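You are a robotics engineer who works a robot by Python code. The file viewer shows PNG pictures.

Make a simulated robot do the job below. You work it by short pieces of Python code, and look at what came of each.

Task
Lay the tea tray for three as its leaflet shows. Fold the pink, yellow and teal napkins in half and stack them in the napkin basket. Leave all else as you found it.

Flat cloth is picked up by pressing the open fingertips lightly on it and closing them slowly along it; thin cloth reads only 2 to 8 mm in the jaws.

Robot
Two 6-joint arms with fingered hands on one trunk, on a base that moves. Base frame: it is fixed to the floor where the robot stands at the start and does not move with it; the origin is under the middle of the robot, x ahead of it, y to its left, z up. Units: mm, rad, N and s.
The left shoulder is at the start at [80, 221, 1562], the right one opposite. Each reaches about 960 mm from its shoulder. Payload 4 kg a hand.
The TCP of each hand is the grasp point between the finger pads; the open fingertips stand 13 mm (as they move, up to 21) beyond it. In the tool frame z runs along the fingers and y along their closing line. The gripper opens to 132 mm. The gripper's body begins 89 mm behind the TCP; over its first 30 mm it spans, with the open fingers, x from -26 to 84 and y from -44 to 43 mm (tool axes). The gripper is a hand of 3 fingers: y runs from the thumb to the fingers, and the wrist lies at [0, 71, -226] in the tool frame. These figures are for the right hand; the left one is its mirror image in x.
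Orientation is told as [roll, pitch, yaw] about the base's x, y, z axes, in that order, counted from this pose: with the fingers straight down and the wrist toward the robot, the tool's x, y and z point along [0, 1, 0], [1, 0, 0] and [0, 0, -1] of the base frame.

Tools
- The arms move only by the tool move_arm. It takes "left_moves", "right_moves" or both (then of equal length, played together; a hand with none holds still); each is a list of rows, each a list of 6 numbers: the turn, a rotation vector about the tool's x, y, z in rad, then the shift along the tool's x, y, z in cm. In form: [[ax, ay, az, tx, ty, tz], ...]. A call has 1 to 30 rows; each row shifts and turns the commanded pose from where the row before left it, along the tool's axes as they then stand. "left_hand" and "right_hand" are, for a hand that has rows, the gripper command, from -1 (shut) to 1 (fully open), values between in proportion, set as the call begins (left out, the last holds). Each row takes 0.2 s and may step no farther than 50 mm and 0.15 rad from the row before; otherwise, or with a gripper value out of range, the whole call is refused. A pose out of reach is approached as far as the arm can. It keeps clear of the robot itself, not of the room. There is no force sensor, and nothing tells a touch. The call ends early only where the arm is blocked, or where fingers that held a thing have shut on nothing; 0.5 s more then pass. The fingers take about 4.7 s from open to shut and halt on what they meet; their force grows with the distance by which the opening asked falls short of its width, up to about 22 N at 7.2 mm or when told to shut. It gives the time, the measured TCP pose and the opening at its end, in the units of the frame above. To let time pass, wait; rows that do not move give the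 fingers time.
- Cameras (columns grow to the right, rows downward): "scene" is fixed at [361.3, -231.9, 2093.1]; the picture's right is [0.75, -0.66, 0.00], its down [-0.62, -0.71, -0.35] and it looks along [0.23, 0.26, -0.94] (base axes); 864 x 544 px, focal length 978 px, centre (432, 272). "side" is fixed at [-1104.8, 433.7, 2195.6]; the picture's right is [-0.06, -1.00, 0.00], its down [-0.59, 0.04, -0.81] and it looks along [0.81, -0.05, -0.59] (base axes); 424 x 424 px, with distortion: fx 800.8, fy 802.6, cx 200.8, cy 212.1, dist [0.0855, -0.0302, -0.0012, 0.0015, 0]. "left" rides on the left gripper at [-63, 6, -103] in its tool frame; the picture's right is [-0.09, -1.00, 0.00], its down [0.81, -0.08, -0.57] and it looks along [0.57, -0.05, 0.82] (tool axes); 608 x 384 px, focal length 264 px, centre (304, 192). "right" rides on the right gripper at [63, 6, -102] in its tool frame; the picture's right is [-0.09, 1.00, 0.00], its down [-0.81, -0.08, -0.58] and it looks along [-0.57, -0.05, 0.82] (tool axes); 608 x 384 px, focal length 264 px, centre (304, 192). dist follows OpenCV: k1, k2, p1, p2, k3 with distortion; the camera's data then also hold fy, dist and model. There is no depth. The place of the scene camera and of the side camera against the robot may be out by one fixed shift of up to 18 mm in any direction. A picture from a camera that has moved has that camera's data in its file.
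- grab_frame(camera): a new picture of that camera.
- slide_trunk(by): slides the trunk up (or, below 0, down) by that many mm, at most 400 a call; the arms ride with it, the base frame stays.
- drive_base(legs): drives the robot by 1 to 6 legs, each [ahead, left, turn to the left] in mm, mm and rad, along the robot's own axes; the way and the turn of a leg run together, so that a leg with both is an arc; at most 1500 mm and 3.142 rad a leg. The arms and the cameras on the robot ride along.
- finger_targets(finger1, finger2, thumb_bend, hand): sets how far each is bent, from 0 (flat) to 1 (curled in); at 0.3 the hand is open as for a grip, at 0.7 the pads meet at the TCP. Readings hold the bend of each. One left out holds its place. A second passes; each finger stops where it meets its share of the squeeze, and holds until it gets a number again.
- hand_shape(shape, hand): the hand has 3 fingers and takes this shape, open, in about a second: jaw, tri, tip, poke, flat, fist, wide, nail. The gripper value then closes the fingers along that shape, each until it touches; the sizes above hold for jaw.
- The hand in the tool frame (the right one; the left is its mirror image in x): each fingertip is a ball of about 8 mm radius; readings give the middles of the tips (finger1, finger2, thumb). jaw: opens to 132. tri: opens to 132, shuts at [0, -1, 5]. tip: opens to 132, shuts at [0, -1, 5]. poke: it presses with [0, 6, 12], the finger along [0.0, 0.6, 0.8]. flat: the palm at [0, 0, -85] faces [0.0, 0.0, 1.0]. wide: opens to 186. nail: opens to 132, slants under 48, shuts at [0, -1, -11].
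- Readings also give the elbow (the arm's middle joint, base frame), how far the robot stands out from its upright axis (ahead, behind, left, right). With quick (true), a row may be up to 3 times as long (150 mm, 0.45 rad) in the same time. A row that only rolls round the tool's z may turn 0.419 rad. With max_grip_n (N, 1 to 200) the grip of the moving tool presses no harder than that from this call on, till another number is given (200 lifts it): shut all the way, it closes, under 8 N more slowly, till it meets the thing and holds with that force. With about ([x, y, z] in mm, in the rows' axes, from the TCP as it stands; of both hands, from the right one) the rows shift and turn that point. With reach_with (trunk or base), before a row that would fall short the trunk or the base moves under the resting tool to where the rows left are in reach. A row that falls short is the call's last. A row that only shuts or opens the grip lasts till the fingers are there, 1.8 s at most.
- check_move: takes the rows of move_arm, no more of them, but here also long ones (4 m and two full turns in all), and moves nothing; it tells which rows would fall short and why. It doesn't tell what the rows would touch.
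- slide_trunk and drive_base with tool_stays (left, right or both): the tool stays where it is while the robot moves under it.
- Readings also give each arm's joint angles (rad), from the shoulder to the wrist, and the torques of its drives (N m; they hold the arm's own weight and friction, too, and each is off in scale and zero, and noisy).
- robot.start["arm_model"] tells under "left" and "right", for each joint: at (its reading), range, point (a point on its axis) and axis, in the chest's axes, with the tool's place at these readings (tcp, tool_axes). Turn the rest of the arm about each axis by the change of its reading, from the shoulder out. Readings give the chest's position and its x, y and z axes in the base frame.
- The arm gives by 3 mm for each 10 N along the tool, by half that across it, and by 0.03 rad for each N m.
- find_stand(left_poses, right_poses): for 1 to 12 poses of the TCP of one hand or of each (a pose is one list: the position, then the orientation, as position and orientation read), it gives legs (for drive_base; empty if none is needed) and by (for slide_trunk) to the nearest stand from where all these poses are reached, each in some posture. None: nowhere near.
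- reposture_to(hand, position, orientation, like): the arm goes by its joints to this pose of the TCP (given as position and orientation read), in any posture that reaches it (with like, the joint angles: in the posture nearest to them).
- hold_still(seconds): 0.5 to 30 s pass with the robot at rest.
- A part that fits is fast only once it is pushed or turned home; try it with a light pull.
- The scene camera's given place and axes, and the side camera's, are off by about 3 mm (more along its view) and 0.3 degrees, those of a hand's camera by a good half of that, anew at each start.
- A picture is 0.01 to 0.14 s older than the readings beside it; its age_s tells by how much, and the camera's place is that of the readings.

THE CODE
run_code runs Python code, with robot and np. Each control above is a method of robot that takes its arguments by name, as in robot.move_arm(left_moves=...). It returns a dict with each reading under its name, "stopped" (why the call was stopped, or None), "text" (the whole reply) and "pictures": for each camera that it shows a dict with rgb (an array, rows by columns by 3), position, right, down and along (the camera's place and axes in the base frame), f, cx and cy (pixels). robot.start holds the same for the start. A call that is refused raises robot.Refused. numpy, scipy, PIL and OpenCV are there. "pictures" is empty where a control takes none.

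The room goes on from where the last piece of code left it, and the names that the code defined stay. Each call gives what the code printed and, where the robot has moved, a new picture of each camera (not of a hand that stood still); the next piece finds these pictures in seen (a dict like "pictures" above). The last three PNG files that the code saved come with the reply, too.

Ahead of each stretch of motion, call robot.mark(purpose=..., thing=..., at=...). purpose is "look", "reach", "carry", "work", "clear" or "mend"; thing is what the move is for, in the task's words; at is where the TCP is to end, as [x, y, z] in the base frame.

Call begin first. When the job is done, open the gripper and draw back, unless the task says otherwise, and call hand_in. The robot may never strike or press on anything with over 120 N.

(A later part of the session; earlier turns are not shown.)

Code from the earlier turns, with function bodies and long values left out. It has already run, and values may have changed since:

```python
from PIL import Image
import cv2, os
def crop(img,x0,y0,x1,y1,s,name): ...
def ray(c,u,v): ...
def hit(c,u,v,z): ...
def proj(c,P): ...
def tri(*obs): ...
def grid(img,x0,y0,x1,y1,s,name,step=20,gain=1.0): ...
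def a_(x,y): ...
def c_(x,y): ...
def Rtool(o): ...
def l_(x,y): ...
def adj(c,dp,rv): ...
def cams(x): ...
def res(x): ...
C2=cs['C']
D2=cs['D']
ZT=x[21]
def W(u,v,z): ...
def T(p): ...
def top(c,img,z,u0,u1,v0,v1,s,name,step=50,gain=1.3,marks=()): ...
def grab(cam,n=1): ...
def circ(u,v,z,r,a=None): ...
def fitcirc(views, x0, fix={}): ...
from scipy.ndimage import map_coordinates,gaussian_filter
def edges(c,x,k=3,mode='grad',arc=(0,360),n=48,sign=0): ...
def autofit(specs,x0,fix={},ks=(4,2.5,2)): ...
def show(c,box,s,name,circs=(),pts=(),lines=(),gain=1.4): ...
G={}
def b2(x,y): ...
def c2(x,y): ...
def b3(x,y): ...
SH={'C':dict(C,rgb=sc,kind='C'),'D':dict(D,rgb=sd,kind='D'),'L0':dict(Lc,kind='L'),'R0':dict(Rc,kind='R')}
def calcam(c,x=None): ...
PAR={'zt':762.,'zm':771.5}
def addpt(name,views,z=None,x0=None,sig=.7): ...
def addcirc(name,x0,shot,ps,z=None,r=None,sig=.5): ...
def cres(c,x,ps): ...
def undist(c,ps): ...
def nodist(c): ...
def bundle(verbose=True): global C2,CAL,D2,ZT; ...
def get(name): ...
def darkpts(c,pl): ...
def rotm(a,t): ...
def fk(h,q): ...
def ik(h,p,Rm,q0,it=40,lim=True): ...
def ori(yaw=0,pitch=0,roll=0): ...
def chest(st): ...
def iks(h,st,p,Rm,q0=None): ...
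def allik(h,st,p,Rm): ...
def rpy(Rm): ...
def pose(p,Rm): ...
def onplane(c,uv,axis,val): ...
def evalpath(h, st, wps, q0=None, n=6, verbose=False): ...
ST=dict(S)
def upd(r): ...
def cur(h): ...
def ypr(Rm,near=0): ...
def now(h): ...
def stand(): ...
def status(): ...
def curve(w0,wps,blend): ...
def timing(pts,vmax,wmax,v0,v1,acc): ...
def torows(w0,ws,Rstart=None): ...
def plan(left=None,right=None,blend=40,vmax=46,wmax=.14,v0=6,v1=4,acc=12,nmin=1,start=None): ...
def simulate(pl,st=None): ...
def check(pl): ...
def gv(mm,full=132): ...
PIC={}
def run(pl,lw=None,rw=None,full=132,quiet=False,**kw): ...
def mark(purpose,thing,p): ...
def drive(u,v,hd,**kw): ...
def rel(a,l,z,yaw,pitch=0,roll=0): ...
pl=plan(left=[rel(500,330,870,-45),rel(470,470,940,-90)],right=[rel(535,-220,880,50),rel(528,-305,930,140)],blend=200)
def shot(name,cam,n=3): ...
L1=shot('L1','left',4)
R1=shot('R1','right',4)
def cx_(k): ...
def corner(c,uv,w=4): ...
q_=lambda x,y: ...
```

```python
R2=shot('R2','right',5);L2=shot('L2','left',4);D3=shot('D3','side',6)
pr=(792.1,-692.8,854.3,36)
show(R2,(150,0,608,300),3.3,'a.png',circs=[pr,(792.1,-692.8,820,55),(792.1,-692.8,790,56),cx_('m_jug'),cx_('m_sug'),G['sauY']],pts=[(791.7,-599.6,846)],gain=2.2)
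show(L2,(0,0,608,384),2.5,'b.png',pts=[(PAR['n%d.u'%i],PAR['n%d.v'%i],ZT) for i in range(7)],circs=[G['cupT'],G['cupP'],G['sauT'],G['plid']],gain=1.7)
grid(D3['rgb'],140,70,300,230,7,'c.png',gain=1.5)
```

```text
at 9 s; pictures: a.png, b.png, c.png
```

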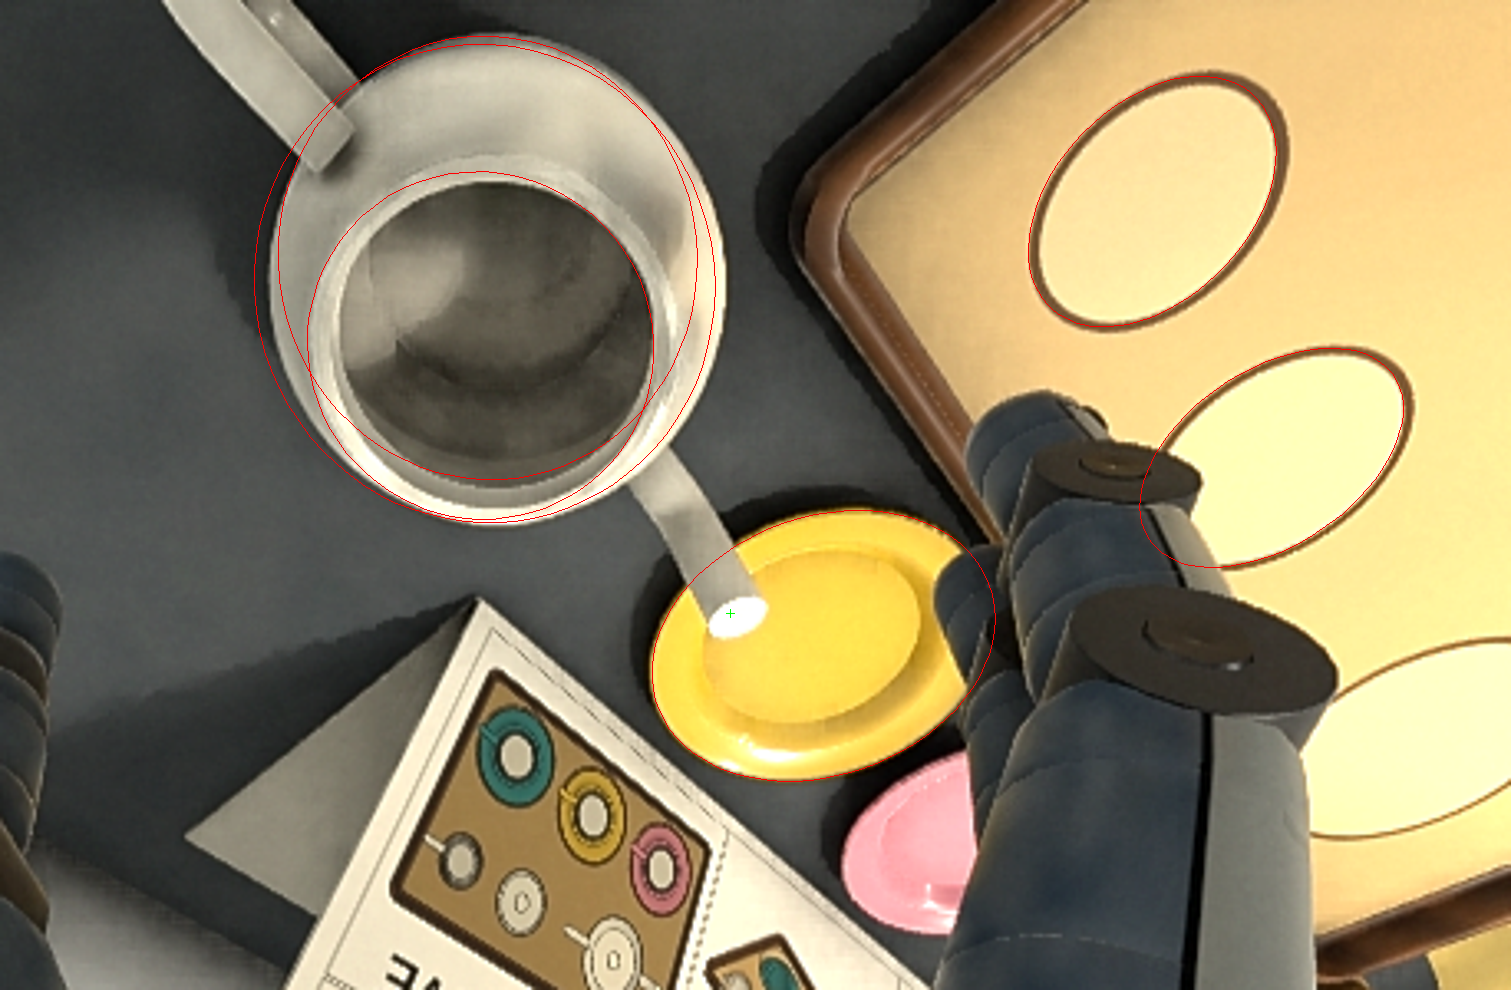

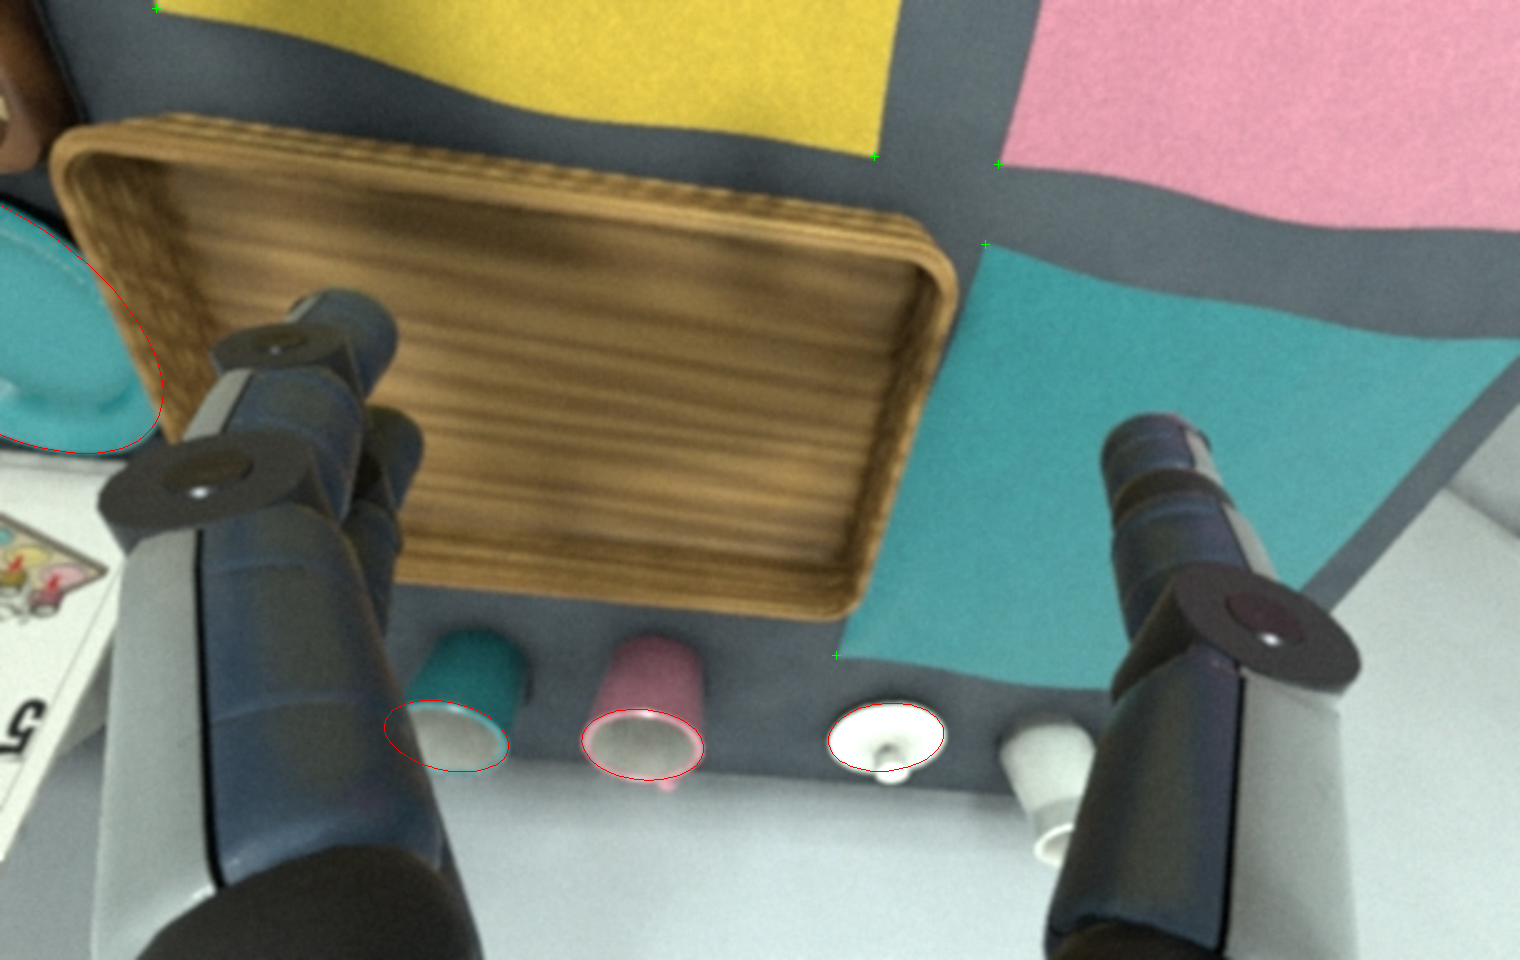

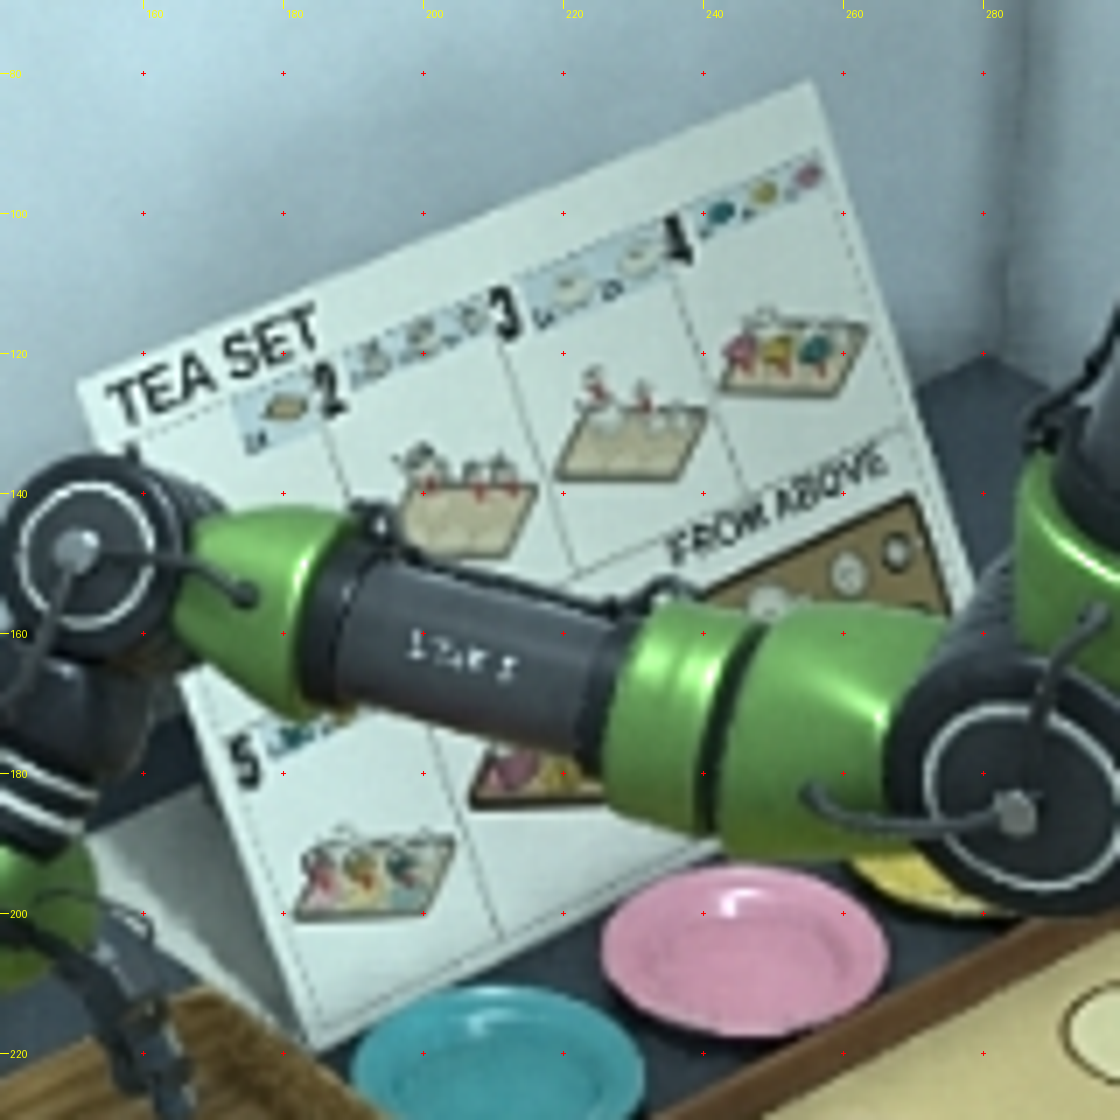

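```python
addcirc('m_jug',cx_('m_jug'),'R2',edges(R2,cx_('m_jug'),4,mode='dark'),z='zm',sig=.3)
e=[p for p in edges(R2,cx_('m_sug'),4,mode='dark') if p[0]>522 or p[1]<125 and p[0]>510];addcirc('m_sug',cx_('m_sug'),'R2',e,z='zm',sig=.3)
for n,p in {'n2':(877,157),'n3':(1000,165),'n4':(986,244),'n5':(837,657),'n6':(156,9)}.items(): addpt(n,{'L2':q_(*p)},z='zt')
g=lambda x,y:(150+x/3.3-.5,y/3.3-.5)
addcirc('pot',(792,-692,856,38),'R2',[g(*p) for p in[(500,155),(420,172),(350,232),(316,335),(335,425),(400,495),(500,525),(590,500),(650,445),(679,350),(655,255),(590,183)]],sig=.7)
addcirc('pot',(792,-692,856,38),'C',[b2(*p) for p in[(455,103),(400,120),(366,180),(395,252),(470,281),(530,260),(557,205),(530,135)]],sig=.5)
addcirc('pot',(792,-692,856,38),'D',[c2(*p) for p in[(1004,84),(950,95),(917,128),(950,163),(1005,173),(1060,160),(1090,128),(1060,94)]],sig=.6)
addpt('spout',{'C':b2(225,147),'D':c2(856,213),'R2':g(738,617)})
for nm,sh in(('sauY','C1'),('sauP','C1'),('sauT','C1'),('sauP','D3'),('sauT','D3')):
    PAR.setdefault('zs',777.);PAR.setdefault('rsau',61.7)
    addcirc(nm,G[nm],sh,edges(calcam(SH[sh]),G[nm],2.5),z='zs',r='rsau',sig=.6)
bundle()
for k in['pot','spout','sauY','sauP','sauT','m_pot','m_sug','m_jug']: print(k,get(k))
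print(PAR['zs'],PAR['rsau'])
R2=calcam(SH['R2']);p=get('pot')
show(R2,(150,0,608,300),3.3,'a.png',circs=[(p['u'],p['v'],p['z'],p['r']),(p['u'],p['v'],818,55),(p['u'],p['v'],790,56),cx_('m_jug'),cx_('m_sug')],gain=2.2)
show(D2,(290,130,360,195),14,'b.png',circs=[(p['u'],p['v'],p['z'],p['r'])],lines=[[(p['u']+s*r*.75,p['v']+s*r*.66,z) for z,r in[(760,40),(785,56),(818,56),(845,38)]] for s in(1,-1)])
```

```text
cost 43.4 n 1133 cal [ 9.169 -0.426  3.139  0.687 -0.436 -0.341 -0.004  0.001  0.    -0.187  0.409  0.537 -0.     0.003 -0.001 -0.229 -0.402  0.102 -0.001 -0.001  0.001
  2.283 -0.642 -2.416 -0.003  0.002 -0.005] 
zt 760.0±1.2 zm 767.6±1.1
pot {'u': 789.2, 'v': -690.8, 'z': 855.0, 'r': 37.8}
spout {'u': 790.6, 'v': -598.2, 'z': 847.7}
sauY {'u': 795.9, 'v': -511.0}
sauP {'u': 796.0, 'v': -371.0}
sauT {'u': 796.5, 'v': -231.4}
m_pot {'u': 640.5, 'v': -296.5, 'r': 54.9}
m_sug {'u': 645.3, 'v': -471.4, 'r': 38.8}
m_jug {'u': 645.4, 'v': -576.5, 'r': 31.8}
776.2932650927636 61.681343992029625
at 9 s; pictures: a.png, b.png
```

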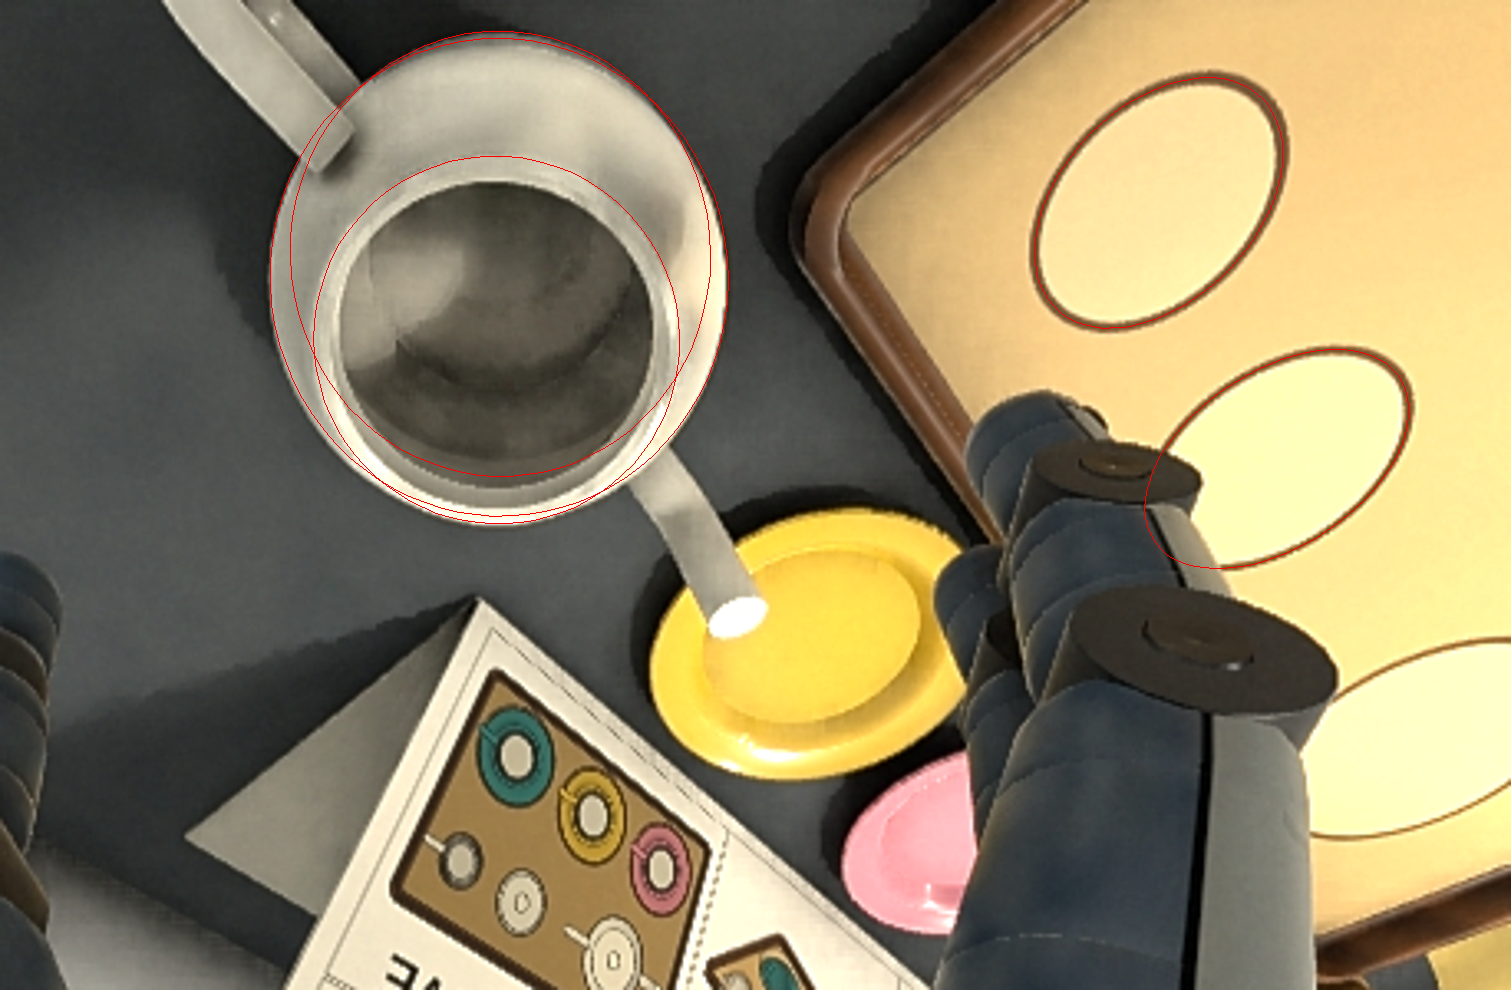

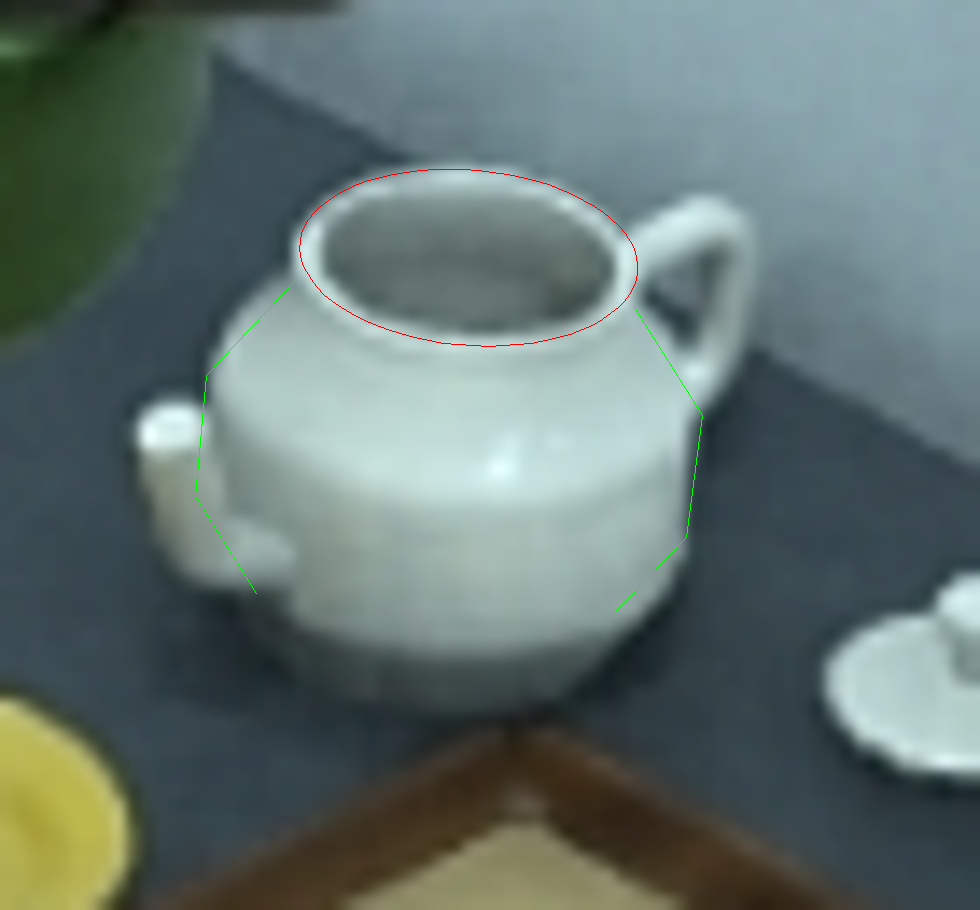

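```python
def grip(l=None,r=None,full=132,n=1,**kw):
    a={}
    if l is not None: a.update(left_moves=[[0]*6]*n,left_hand=gv(l,full))
    if r is not None: a.update(right_moves=[[0]*6]*n,right_hand=gv(r,full))
    x=upd(robot.move_arm(**a,**kw));status();return x
mark('reach','teapot',(789.3,-690.8,805))
pl=plan(right=[(789.3,-690.8,875,146),(789.3,-690.8,805,146)],blend=30,vmax=30);simulate(pl);run(pl)
if not ST['stopped']: grip(r=0)
print(ST['right_fingertips'],ST['right_joint torques'])
```

```text
right 6 rows; margins [0.57, 0.57, 0.58, 0.64, 0.69, 0.73] max dq 0.12 q end [ 0.13  0.11  1.07 -0.56 -0.63 -2.28]
t 11.0 stopped: None stand [ 259.3 -398.6 1562.2    2.2]
  left [707.5  86.7 941.2 -87.8   0.1  -0.2] w 132.0 q [ 0.42  0.11  1.49 -0.64 -1.33 -1.93]
  right [ 789.1 -691.   804.3  146.    -0.1    0.1] w 132.0 q [ 0.14  0.11  1.08 -0.55 -0.63 -2.29]
t 13.1 stopped: None stand [ 259.4 -398.7 1562.2    2.2]
  left [707.6  86.7 941.3 -87.8   0.1  -0.2] w 132.0 q [ 0.42  0.11  1.5  -0.64 -1.33 -1.93]
  right [ 789.9 -691.3  804.6  146.    -0.2    0.1] w 104.5 q [ 0.14  0.11  1.08 -0.55 -0.63 -2.29]
[[12.3, 59.1, 6.1], [-11.9, 60.0, 5.7], [-0.1, -61.0, 4.9]] [-0.24, 10.03, 0.67, 7.4, 0.02, 0.34, -0.27]
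at 13 s; pictures: scene, right, side
```

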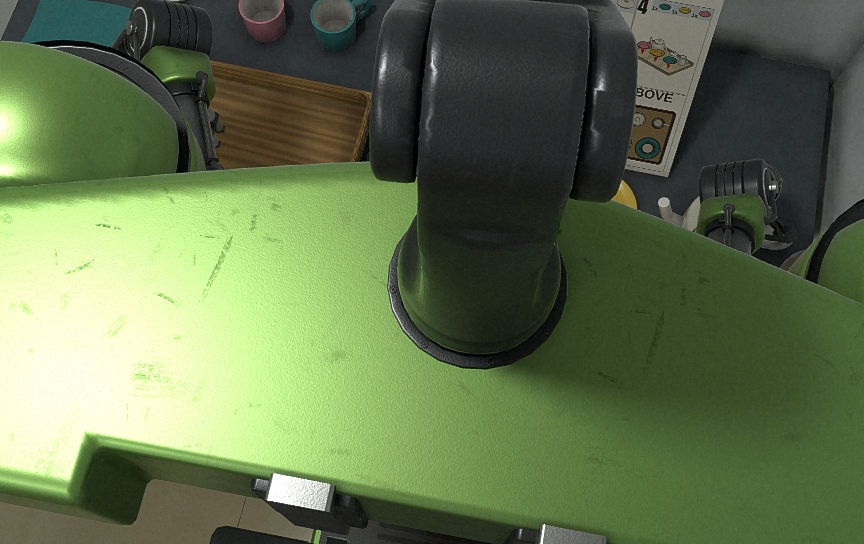

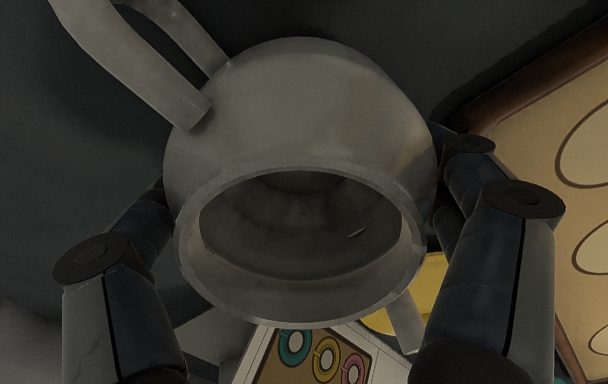

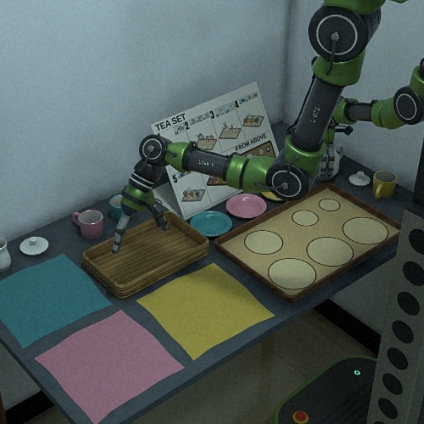

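```python
A=shot('Rp0','right',2)
mark('carry','teapot',(640.5,-296.5,812))
pl=plan(right=[(789.5,-691,865,146),(640.5,-296.5,865,147),(640.5,-296.5,824,147)],blend=[45,35],vmax=42,acc=9);check(pl);run(pl)
B=shot('Rp1','right',2)
def side2(a,b,name,gain=2.0,s=1.3):
    im=np.clip(np.hstack([a,b])*float(gain),0,255).astype(np.uint8);Image.fromarray(im).resize((int(im.shape[1]*s),int(im.shape[0]*s))).save(name)
def diff(a,b,name,s=2):
    ga=cv2.cvtColor(a,cv2.COLOR_RGB2GRAY).astype(float);gb=cv2.cvtColor(b,cv2.COLOR_RGB2GRAY).astype(float)
    ea=np.hypot(*np.gradient(gaussian_filter(np.log(ga+10),.8)));eb=np.hypot(*np.gradient(gaussian_filter(np.log(gb+10),.8)))
    im=np.clip(np.stack([ea,eb,eb],-1)*2000,0,255).astype(np.uint8);Image.fromarray(im).resize((int(im.shape[1]*s),int(im.shape[0]*s))).save(name)
diff(A['rgb'],B['rgb'],'a.png');print(ST['right_joint torques'])
```

```text
right 16 rows; margins [0.69, 0.65, 0.63, 0.7, 0.82, 0.93, 0.96, 0.89, 0.82, 0.76, 0.7, 0.65, 0.62, 0.64, 0.69, 0.71] max dq 0.12 q end [-0.96  0.22  0.99 -0.73 -1.3  -1.33]
every row is in reach
right fingertips at the last pose, as now bent (base frame): [[634.0, 121.0, 817.0], [632.0, 145.0, 817.0], [752.0, 139.0, 818.0]]
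t 17.6 stopped: None stand [ 259.3 -398.6 1562.1    2.2]
  left [707.5  87.4 940.8 -87.8   0.1  -0.3] w 132.0 q [ 0.42  0.11  1.49 -0.64 -1.33 -1.93]
  right [ 639.9 -297.3  822.9  146.9    0.1   -0.1] w 104.5 q [-0.96  0.21  1.   -0.73 -1.3  -1.33]
[0.63, 14.62, 0.59, 10.21, -0.46, 0.06, -0.33]
at 18 s; pictures: scene, right, side, a.png
```

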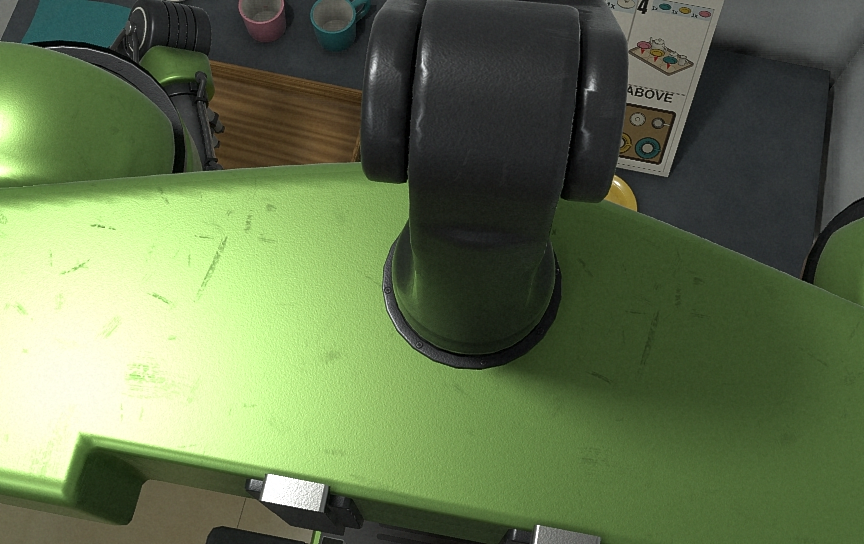

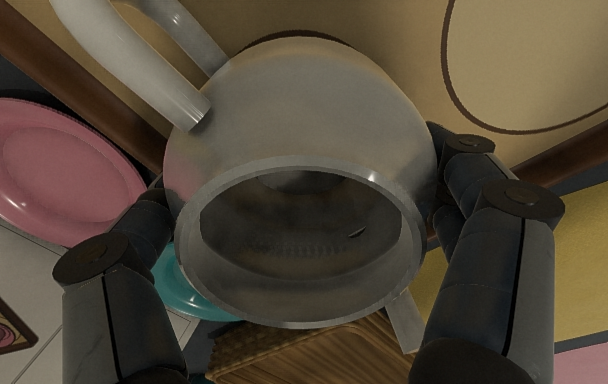

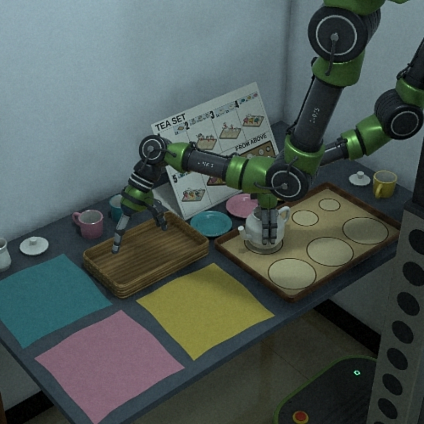

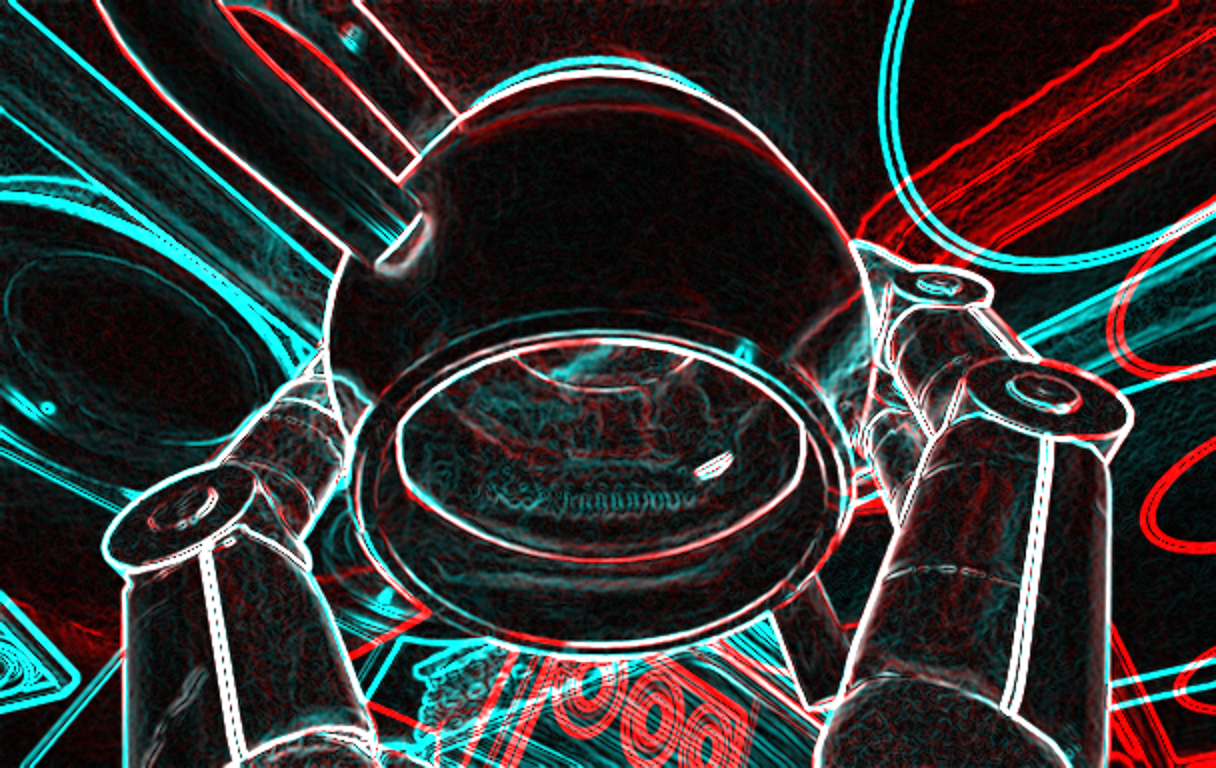

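```python
pl=plan(right=[(640.5,-296.5,811.0,147)],v0=6,v1=2,acc=4);run(pl)
mark('clear','teapot',(640.5,-296.5,885))
grip(r=126)
Rr=shot('Rp2','right',2)
mark('reach','sugar bowl',(443,-755,790))
pl=plan(right=[(640.5,-296.5,905,147),(445,-750,905,62),(443,-755,865,60)],blend=[28,35]);check(pl);run(pl,rw=126)
R3=shot('R3','right',4)
show(R3,(100,0,608,300),3,'a.png',circs=[G['sug'],(G['sug'][0],G['sug'][1],785,39),G['cupY'],G['slid']],gain=2)
```

```text
t 18.6 stopped: None stand [ 259.3 -398.6 1562.3    2.2]
  left [707.1  87.  941.1 -87.8   0.1  -0.3] w 132.0 q [ 0.42  0.11  1.49 -0.64 -1.33 -1.93]
  right [ 640.5 -296.1  812.5  147.4   -0.2   -0. ] w 104.5 q [-0.95  0.23  0.94 -0.74 -1.26 -1.31]
t 19.8 stopped: None stand [ 259.3 -398.6 1562.2    2.2]
  left [707.2  87.4 941.  -87.8   0.1  -0.3] w 132.0 q [ 0.42  0.11  1.49 -0.64 -1.33 -1.93]
  right [ 640.6 -296.3  810.8  147.4    0.    -0.2] w 126.9 q [-0.95  0.24  0.93 -0.74 -1.26 -1.31]
right 17 rows; margins [0.72, 0.65, 0.57, 0.45, 0.37, 0.3, 0.25, 0.22, 0.2, 0.21, 0.24, 0.31, 0.41, 0.52, 0.56, 0.58, 0.59] max dq 0.29 q end [ 0.58 -0.56  1.84 -0.72 -1.34 -1.4 ]
right hand would fall short: row 14, 15, 16, 17 (row 14: the arm would meet the robot's body; short by 12.0 mm and 0.035 rad; no clear posture reaches the last pose from here; it does with the base 100.0 mm ahead and 0.0 to the left; it does with the tool turned by [-0.262, -0.035, 0.0] rad about the base axes; with reach_with the robot looks for a place from which the rows are in reach)
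right fingertips at the last pose, as now bent (base frame): [[781.0, -281.0, 858.0], [805.0, -279.0, 858.0], [807.0, -422.0, 860.0]]
t 23.2 stopped: None stand [ 259.3 -398.6 1562.2    2.2]
  left [707.5  86.9 941.1 -87.8   0.1  -0.2] w 132.0 q [ 0.42  0.12  1.49 -0.64 -1.33 -1.93]
  right [ 460.3 -709.1  904.4   69.5    0.1    0.4] w 127.2 q [ 0.26 -0.63  2.   -0.68 -1.5  -1.34]
at 23 s; pictures: scene, right, side, a.png
```

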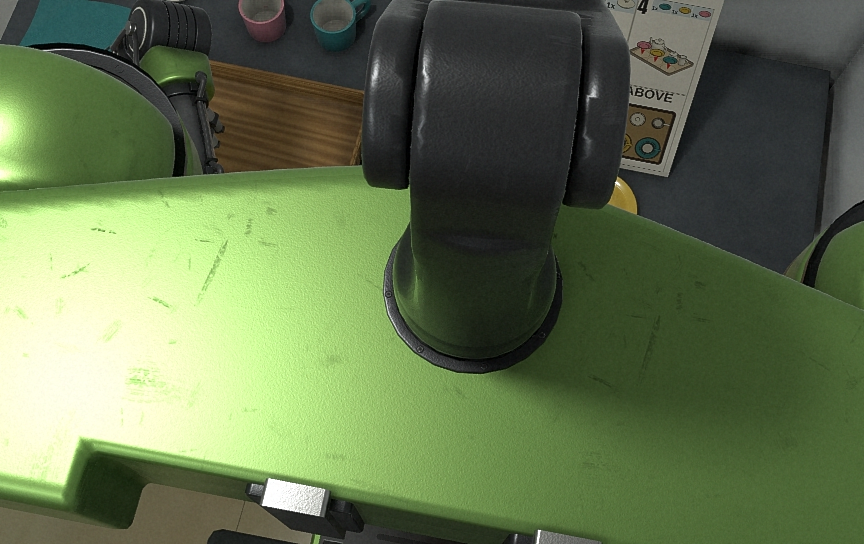

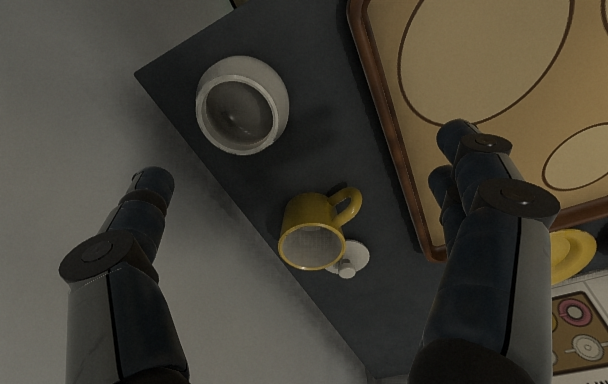

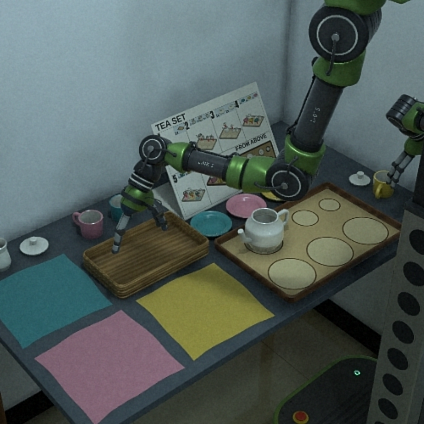

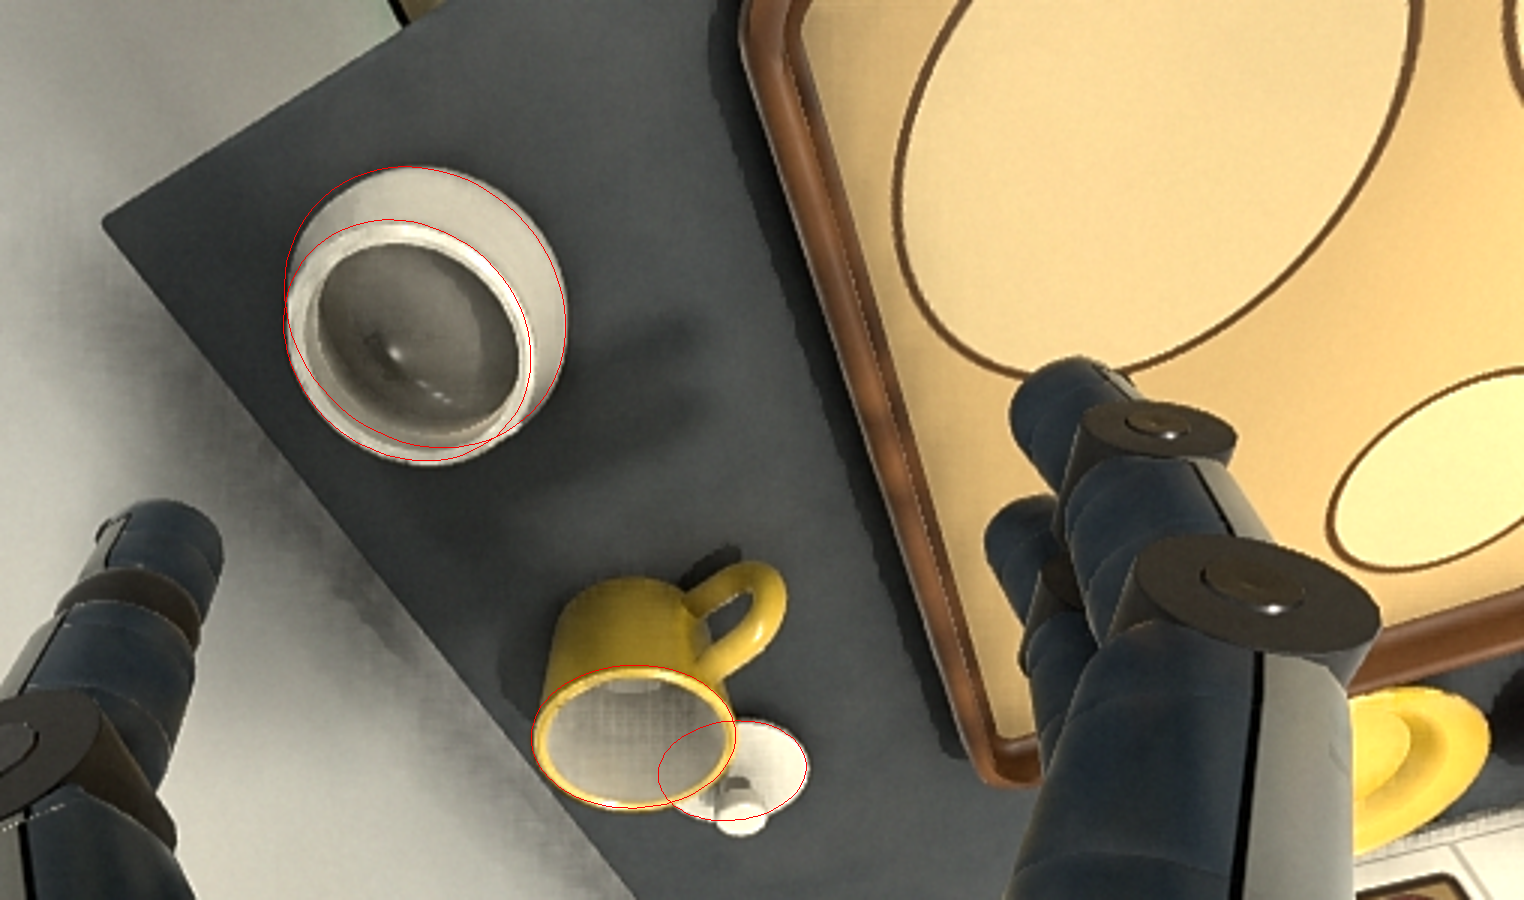

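```python
def ok(pl,show_=True):
    t=robot.check_move(**{h+'_moves':d['rows'][:30] for h,d in pl.items()})['text']
    good=t.startswith('every row is in reach') or 'fall short' not in t
    if show_ and not good: print(t.split('\n')[0][:420])
    return good
def go(pl,**kw):
    if not ok(pl): simulate(pl);raise RuntimeError('path not in reach')
    r=run(pl,**kw)
    for h,d in pl.items():
        e=np.linalg.norm(now(h)[:3]-d['ws'][-1][:3])
        if e>6 or r['stopped']: raise RuntimeError('%s ended %.1f mm off: %s'%(h,e,r['text'][:300]))
    return r
g=lambda x,y:(100+x/3-.5,y/3-.5)
addcirc('sug',G['sug'],'C',[b2(*p) for p in [(487,1020),(404,1098),(487,1189),(571,1108),(428,1042),(545,1043),(548,1166),(428,1163)]])
addcirc('sug',G['sug'],'R3',[g(*p) for p in[(400,221),(330,239),(289,300),(298,370),(350,440),(430,466),(500,445),(536,365),(515,290),(460,238)]],sig=.7)
PAR.setdefault('zc',818.);PAR.setdefault('rcup',35.)
addcirc('cupY',G['cupY'],'C',edges(C2,G['cupY'],2,sign=-1),z='zc',r='rcup',sig=.6)
addcirc('cupY',G['cupY'],'R3',[g(*p) for p in[(533,745),(555,790),(630,811),(700,790),(737,733),(710,685),(635,665),(560,692)]],z='zc',r='rcup',sig=.7)
addpt('sknob',{'C':b2(527,533),'D':c2(1264,300),'R3':g(742,820)})
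addcirc('m_3',cx_('m_3'),'R3',[p for p in edges(R3,cx_('m_3'),3,mode='dark') if p[1]<115],z='zm',r='rs',sig=.3)
bundle()
for k in['sug','cupY','sknob','m_sug']: print(k,get(k))
print(PAR['zc'],PAR['rcup'])
for y,pt in[(45,0),(30,0),(15,0),(60,-8),(45,-6),(30,-6)]:
    pl=plan(right=[(450,-745,855,y,pt),(443,-755,835,y,pt),(443,-755,790,y,pt),(443,-755,825,y,pt),(540,-600,835,80),(645,-471,835,135)],blend=10,v0=30,v1=30)
    print(y,pt,ok(pl));simulate(pl)
```

```text
cost 59.5 n 1237 cal [ 9.117  0.101  3.568  0.86  -0.367 -0.321 -0.005  0.001  0.    -0.353  0.373  0.543 -0.001  0.003 -0.001 -0.132 -0.688  0.26  -0.001 -0.001  0.001
  2.566 -0.419 -2.805 -0.001  0.001 -0.005] 
zt 759.6±1.2 zm 767.5±1.1
sug {'u': 443.0, 'v': -754.0, 'z': 813.3, 'r': 31.2}
cupY {'u': 589.7, 'v': -759.7}
sknob {'u': 676.5, 'v': -748.8, 'z': 794.1}
m_sug {'u': 645.0, 'v': -471.4, 'r': 38.8}
819.0856854200424 35.2386404392317
right hand would fall short: row 1, 2, 3, 4 (row 1: the arm would meet the robot's body; short by 13.0 mm and 0.087 rad; another posture of the arm reaches the last pose; with reach_with the robot looks for a place from which the rows are in reach)
45 0 False
right 17 rows; margins [0.49, 0.48, 0.48, 0.58, 0.61, 0.52, 0.45, 0.39, 0.35, 0.34, 0.37, 0.41, 0.46, 0.51, 0.58, 0.65, 0.71] max dq 0.25 q end [-0.63 -0.12  1.43 -0.72 -1.3  -1.49]
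right hand would fall short: row 1, 2, 3, 4, 5, 6 (row 1: the arm would meet the robot's body; short by 7.0 mm and 0.087 rad; another posture of the arm reaches the last pose; with reach_with the robot looks for a place from which the rows are in reach)
30 0 False
right 21 rows; margins [0.47, 0.43, 0.4, 0.37, 0.35, 0.44, 0.47, 0.42, 0.39, 0.37, 0.35, 0.33, 0.33, 0.34, 0.37, 0.41, 0.46, 0.52, 0.58, 0.65, 0.71] max dq 0.18 q end [-0.63 -0.12  1.43 -0.72 -1.3  -1.49]
right hand would fall short: row 1, 2, 3, 4, 5, 6, 7, 8 (row 1: the arm would meet the robot's body; short by 5.0 mm and 0.07 rad; another posture of the arm reaches the last pose; with reach_with the robot looks for a place from which the rows are in reach)
15 0 False
right 24 rows; margins [0.45, 0.41, 0.36, 0.32, 0.28, 0.25, 0.24, 0.36, 0.32, 0.32, 0.31, 0.31, 0.3, 0.3, 0.3, 0.31, 0.33, 0.36, 0.4, 0.45, 0.51, 0.58, 0.65, 0.71] max dq 0.17 q end [-0.63 -0.12  1.43 -0.72 -1.3  -1.49]
right hand would fall short: row 1, 2, 3 (row 1: the arm would meet the robot's body; short by 27.0 mm and 0.087 rad; another posture of the arm reaches the last pose; with reach_with the robot looks for a place from which the rows are in reach)
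60 -8 False
right 15 rows; margins [0.48, 0.5, 0.62, 0.56, 0.48, 0.41, 0.36, 0.33, 0.36, 0.41, 0.45, 0.51, 0.58, 0.65, 0.71] max dq 0.24 q end [-0.63 -0.12  1.43 -0.72 -1.3  -1.49]
right hand would fall short: row 1, 2, 3, 4 (row 1: the arm would meet the robot's body; short by 12.0 mm and 0.087 rad; another posture of the arm reaches the last pose; with reach_with the robot looks for a place from which the rows are in reach)
45 -6 False
right 17 rows; margins [0.46, 0.41, 0.37, 0.45, 0.49, 0.43, 0.39, 0.36, 0.33, 0.33, 0.36, 0.41, 0.45, 0.51, 0.58, 0.65, 0.71] max dq 0.22 q end [-0.63 -0.12  1.43 -0.72 -1.3  -1.49]
right hand would fall short: row 1, 2, 3, 4, 5, 6 (row 1: the arm would meet the robot's body; short by 6.0 mm and 0.07 rad; another posture of the arm reaches the last pose; with reach_with the robot looks for a place from which the rows are in reach)
30 -6 False
right 21 rows; margins [0.45, 0.39, 0.34, 0.28, 0.24, 0.33, 0.35, 0.32, 0.32, 0.31, 0.31, 0.31, 0.32, 0.34, 0.37, 0.41, 0.46, 0.51, 0.58, 0.65, 0.71] max dq 0.16 q end [-0.63 -0.12  1.43 -0.72 -1.3  -1.49]
at 23 s; pictures: scene, side
```

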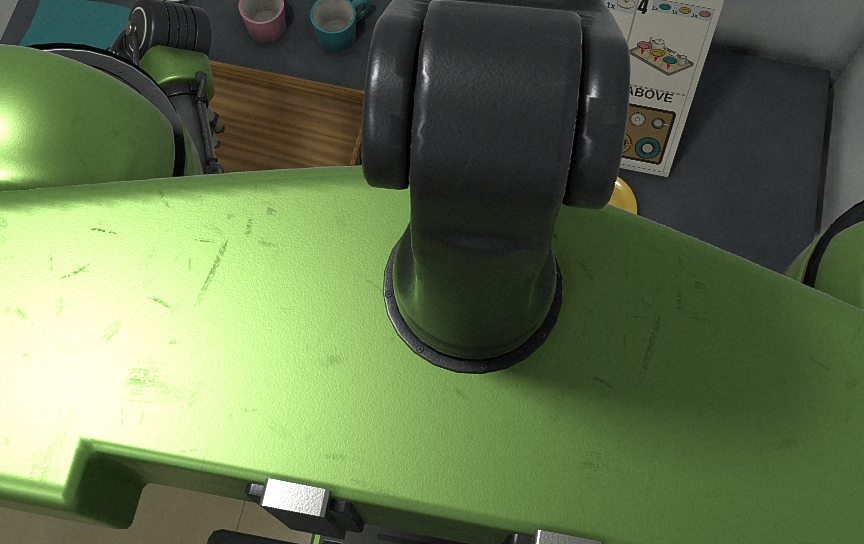

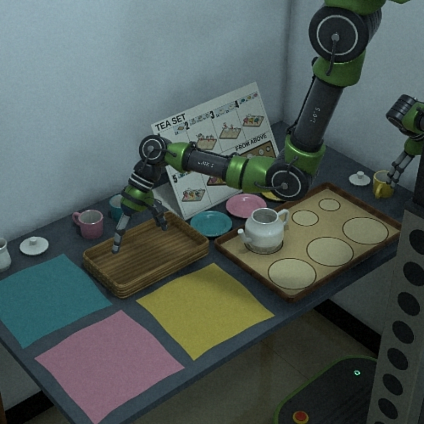

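```python
for y in(50,40,30,20):
  for z1,z2 in[(850,835),(840,830)]:
    pl=plan(right=[(462,-715,z1,y+8),(443,-754,z2,y),(443,-754,788,y),(443,-754,822,y),(540,-600,835,80),(645,-471,835,135)],blend=12,v0=20,v1=30,vmax=30)
    print(y,z1,z2,len(pl['right']['rows']),ok(pl))
```

```text
right hand would fall short: row 2, 3, 4 (row 2: the arm would meet the robot's body; short by 20.0 mm and 0.07 rad; another posture of the arm reaches the last pose; with reach_with the robot looks for a place from which the rows are in reach)
50 850 835 19 False
right hand would fall short: row 3, 4 (row 3: the arm would meet the robot's body; short by 26.0 mm and 0.105 rad; another posture of the arm reaches the last pose; with reach_with the robot looks for a place from which the rows are in reach)
50 840 830 19 False
right hand would fall short: row 3, 4, 5 (row 3: the arm would meet the robot's body; short by 20.0 mm and 0.14 rad; another posture of the arm reaches the last pose; with reach_with the robot looks for a place from which the rows are in reach)
40 850 835 20 False
right hand would fall short: row 3, 4, 5, 6 (row 3: the arm would meet the robot's body; short by 22.0 mm and 0.122 rad; another posture of the arm reaches the last pose; with reach_with the robot looks for a place from which the rows are in reach)
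40 840 830 19 False
right hand would fall short: row 3, 4, 5, 6 (row 3: the arm would meet the robot's body; short by 14.0 mm and 0.14 rad; another posture of the arm reaches the last pose; with reach_with the robot looks for a place from which the rows are in reach)
30 850 835 21 False
right hand would fall short: row 3, 4, 5, 6 (row 3: the arm would meet the robot's body; short by 13.0 mm and 0.105 rad; another posture of the arm reaches the last pose; with reach_with the robot looks for a place from which the rows are in reach)
30 840 830 21 False
right hand would fall short: row 3, 4, 5, 6, 7 (row 3: the arm would meet the robot's body; short by 10.0 mm and 0.14 rad; another posture of the arm reaches the last pose; with reach_with the robot looks for a place from which the rows are in reach)
20 850 835 24 False
right hand would fall short: row 3, 4, 5, 6, 7 (row 3: the arm would meet the robot's body; short by 13.0 mm and 0.14 rad; another posture of the arm reaches the last pose; with reach_with the robot looks for a place from which the rows are in reach)
20 840 830 23 False
at 23 s; pictures: scene, side
```

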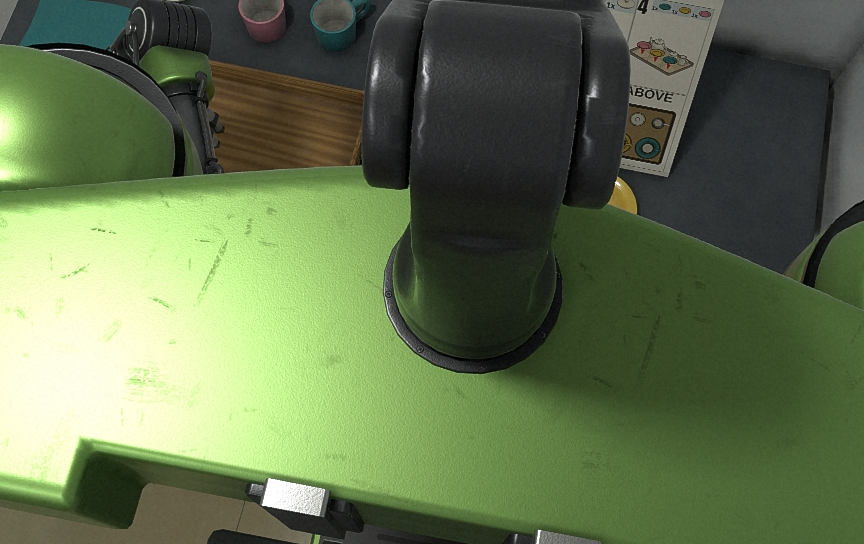

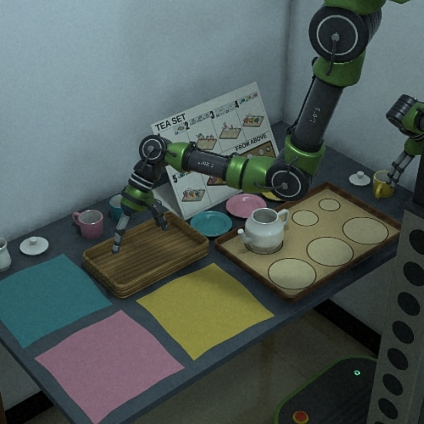

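```python
for y in(45,30):
  for pt,pt2 in[(-6,0),(-10,0),(-10,-3),(-14,-4)]:
    pl=plan(right=[(462,-720,860,y+10,pt),(443,-754,833,y,pt),(443,-754,788,y,pt2),(446,-752,815,y,pt2),(540,-600,835,80,pt2/2),(645,-471,835,135)],blend=12,v0=20,v1=30,vmax=30)
    print(y,pt,pt2,len(pl['right']['rows']),ok(pl))
```

```text
right hand would fall short: row 3, 4, 5 (row 3: the arm would meet the robot's body; short by 19.0 mm and 0.07 rad; another posture of the arm reaches the last pose; with reach_with the robot looks for a place from which the rows are in reach)
45 -6 0 19 False
right hand would fall short: row 7, 8, 9, 10, 11 (row 7: the arm would meet the robot's body; short by 27.0 mm and 0.087 rad; another posture of the arm reaches the last pose; with reach_with the robot looks for a place from which the rows are in reach)
45 -10 0 19 False
45 -10 -3 19 True
45 -14 -4 19 True
30 -6 0 21 True
30 -10 0 21 True
30 -10 -3 21 True
30 -14 -4 21 True
at 23 s; pictures: scene, side
```

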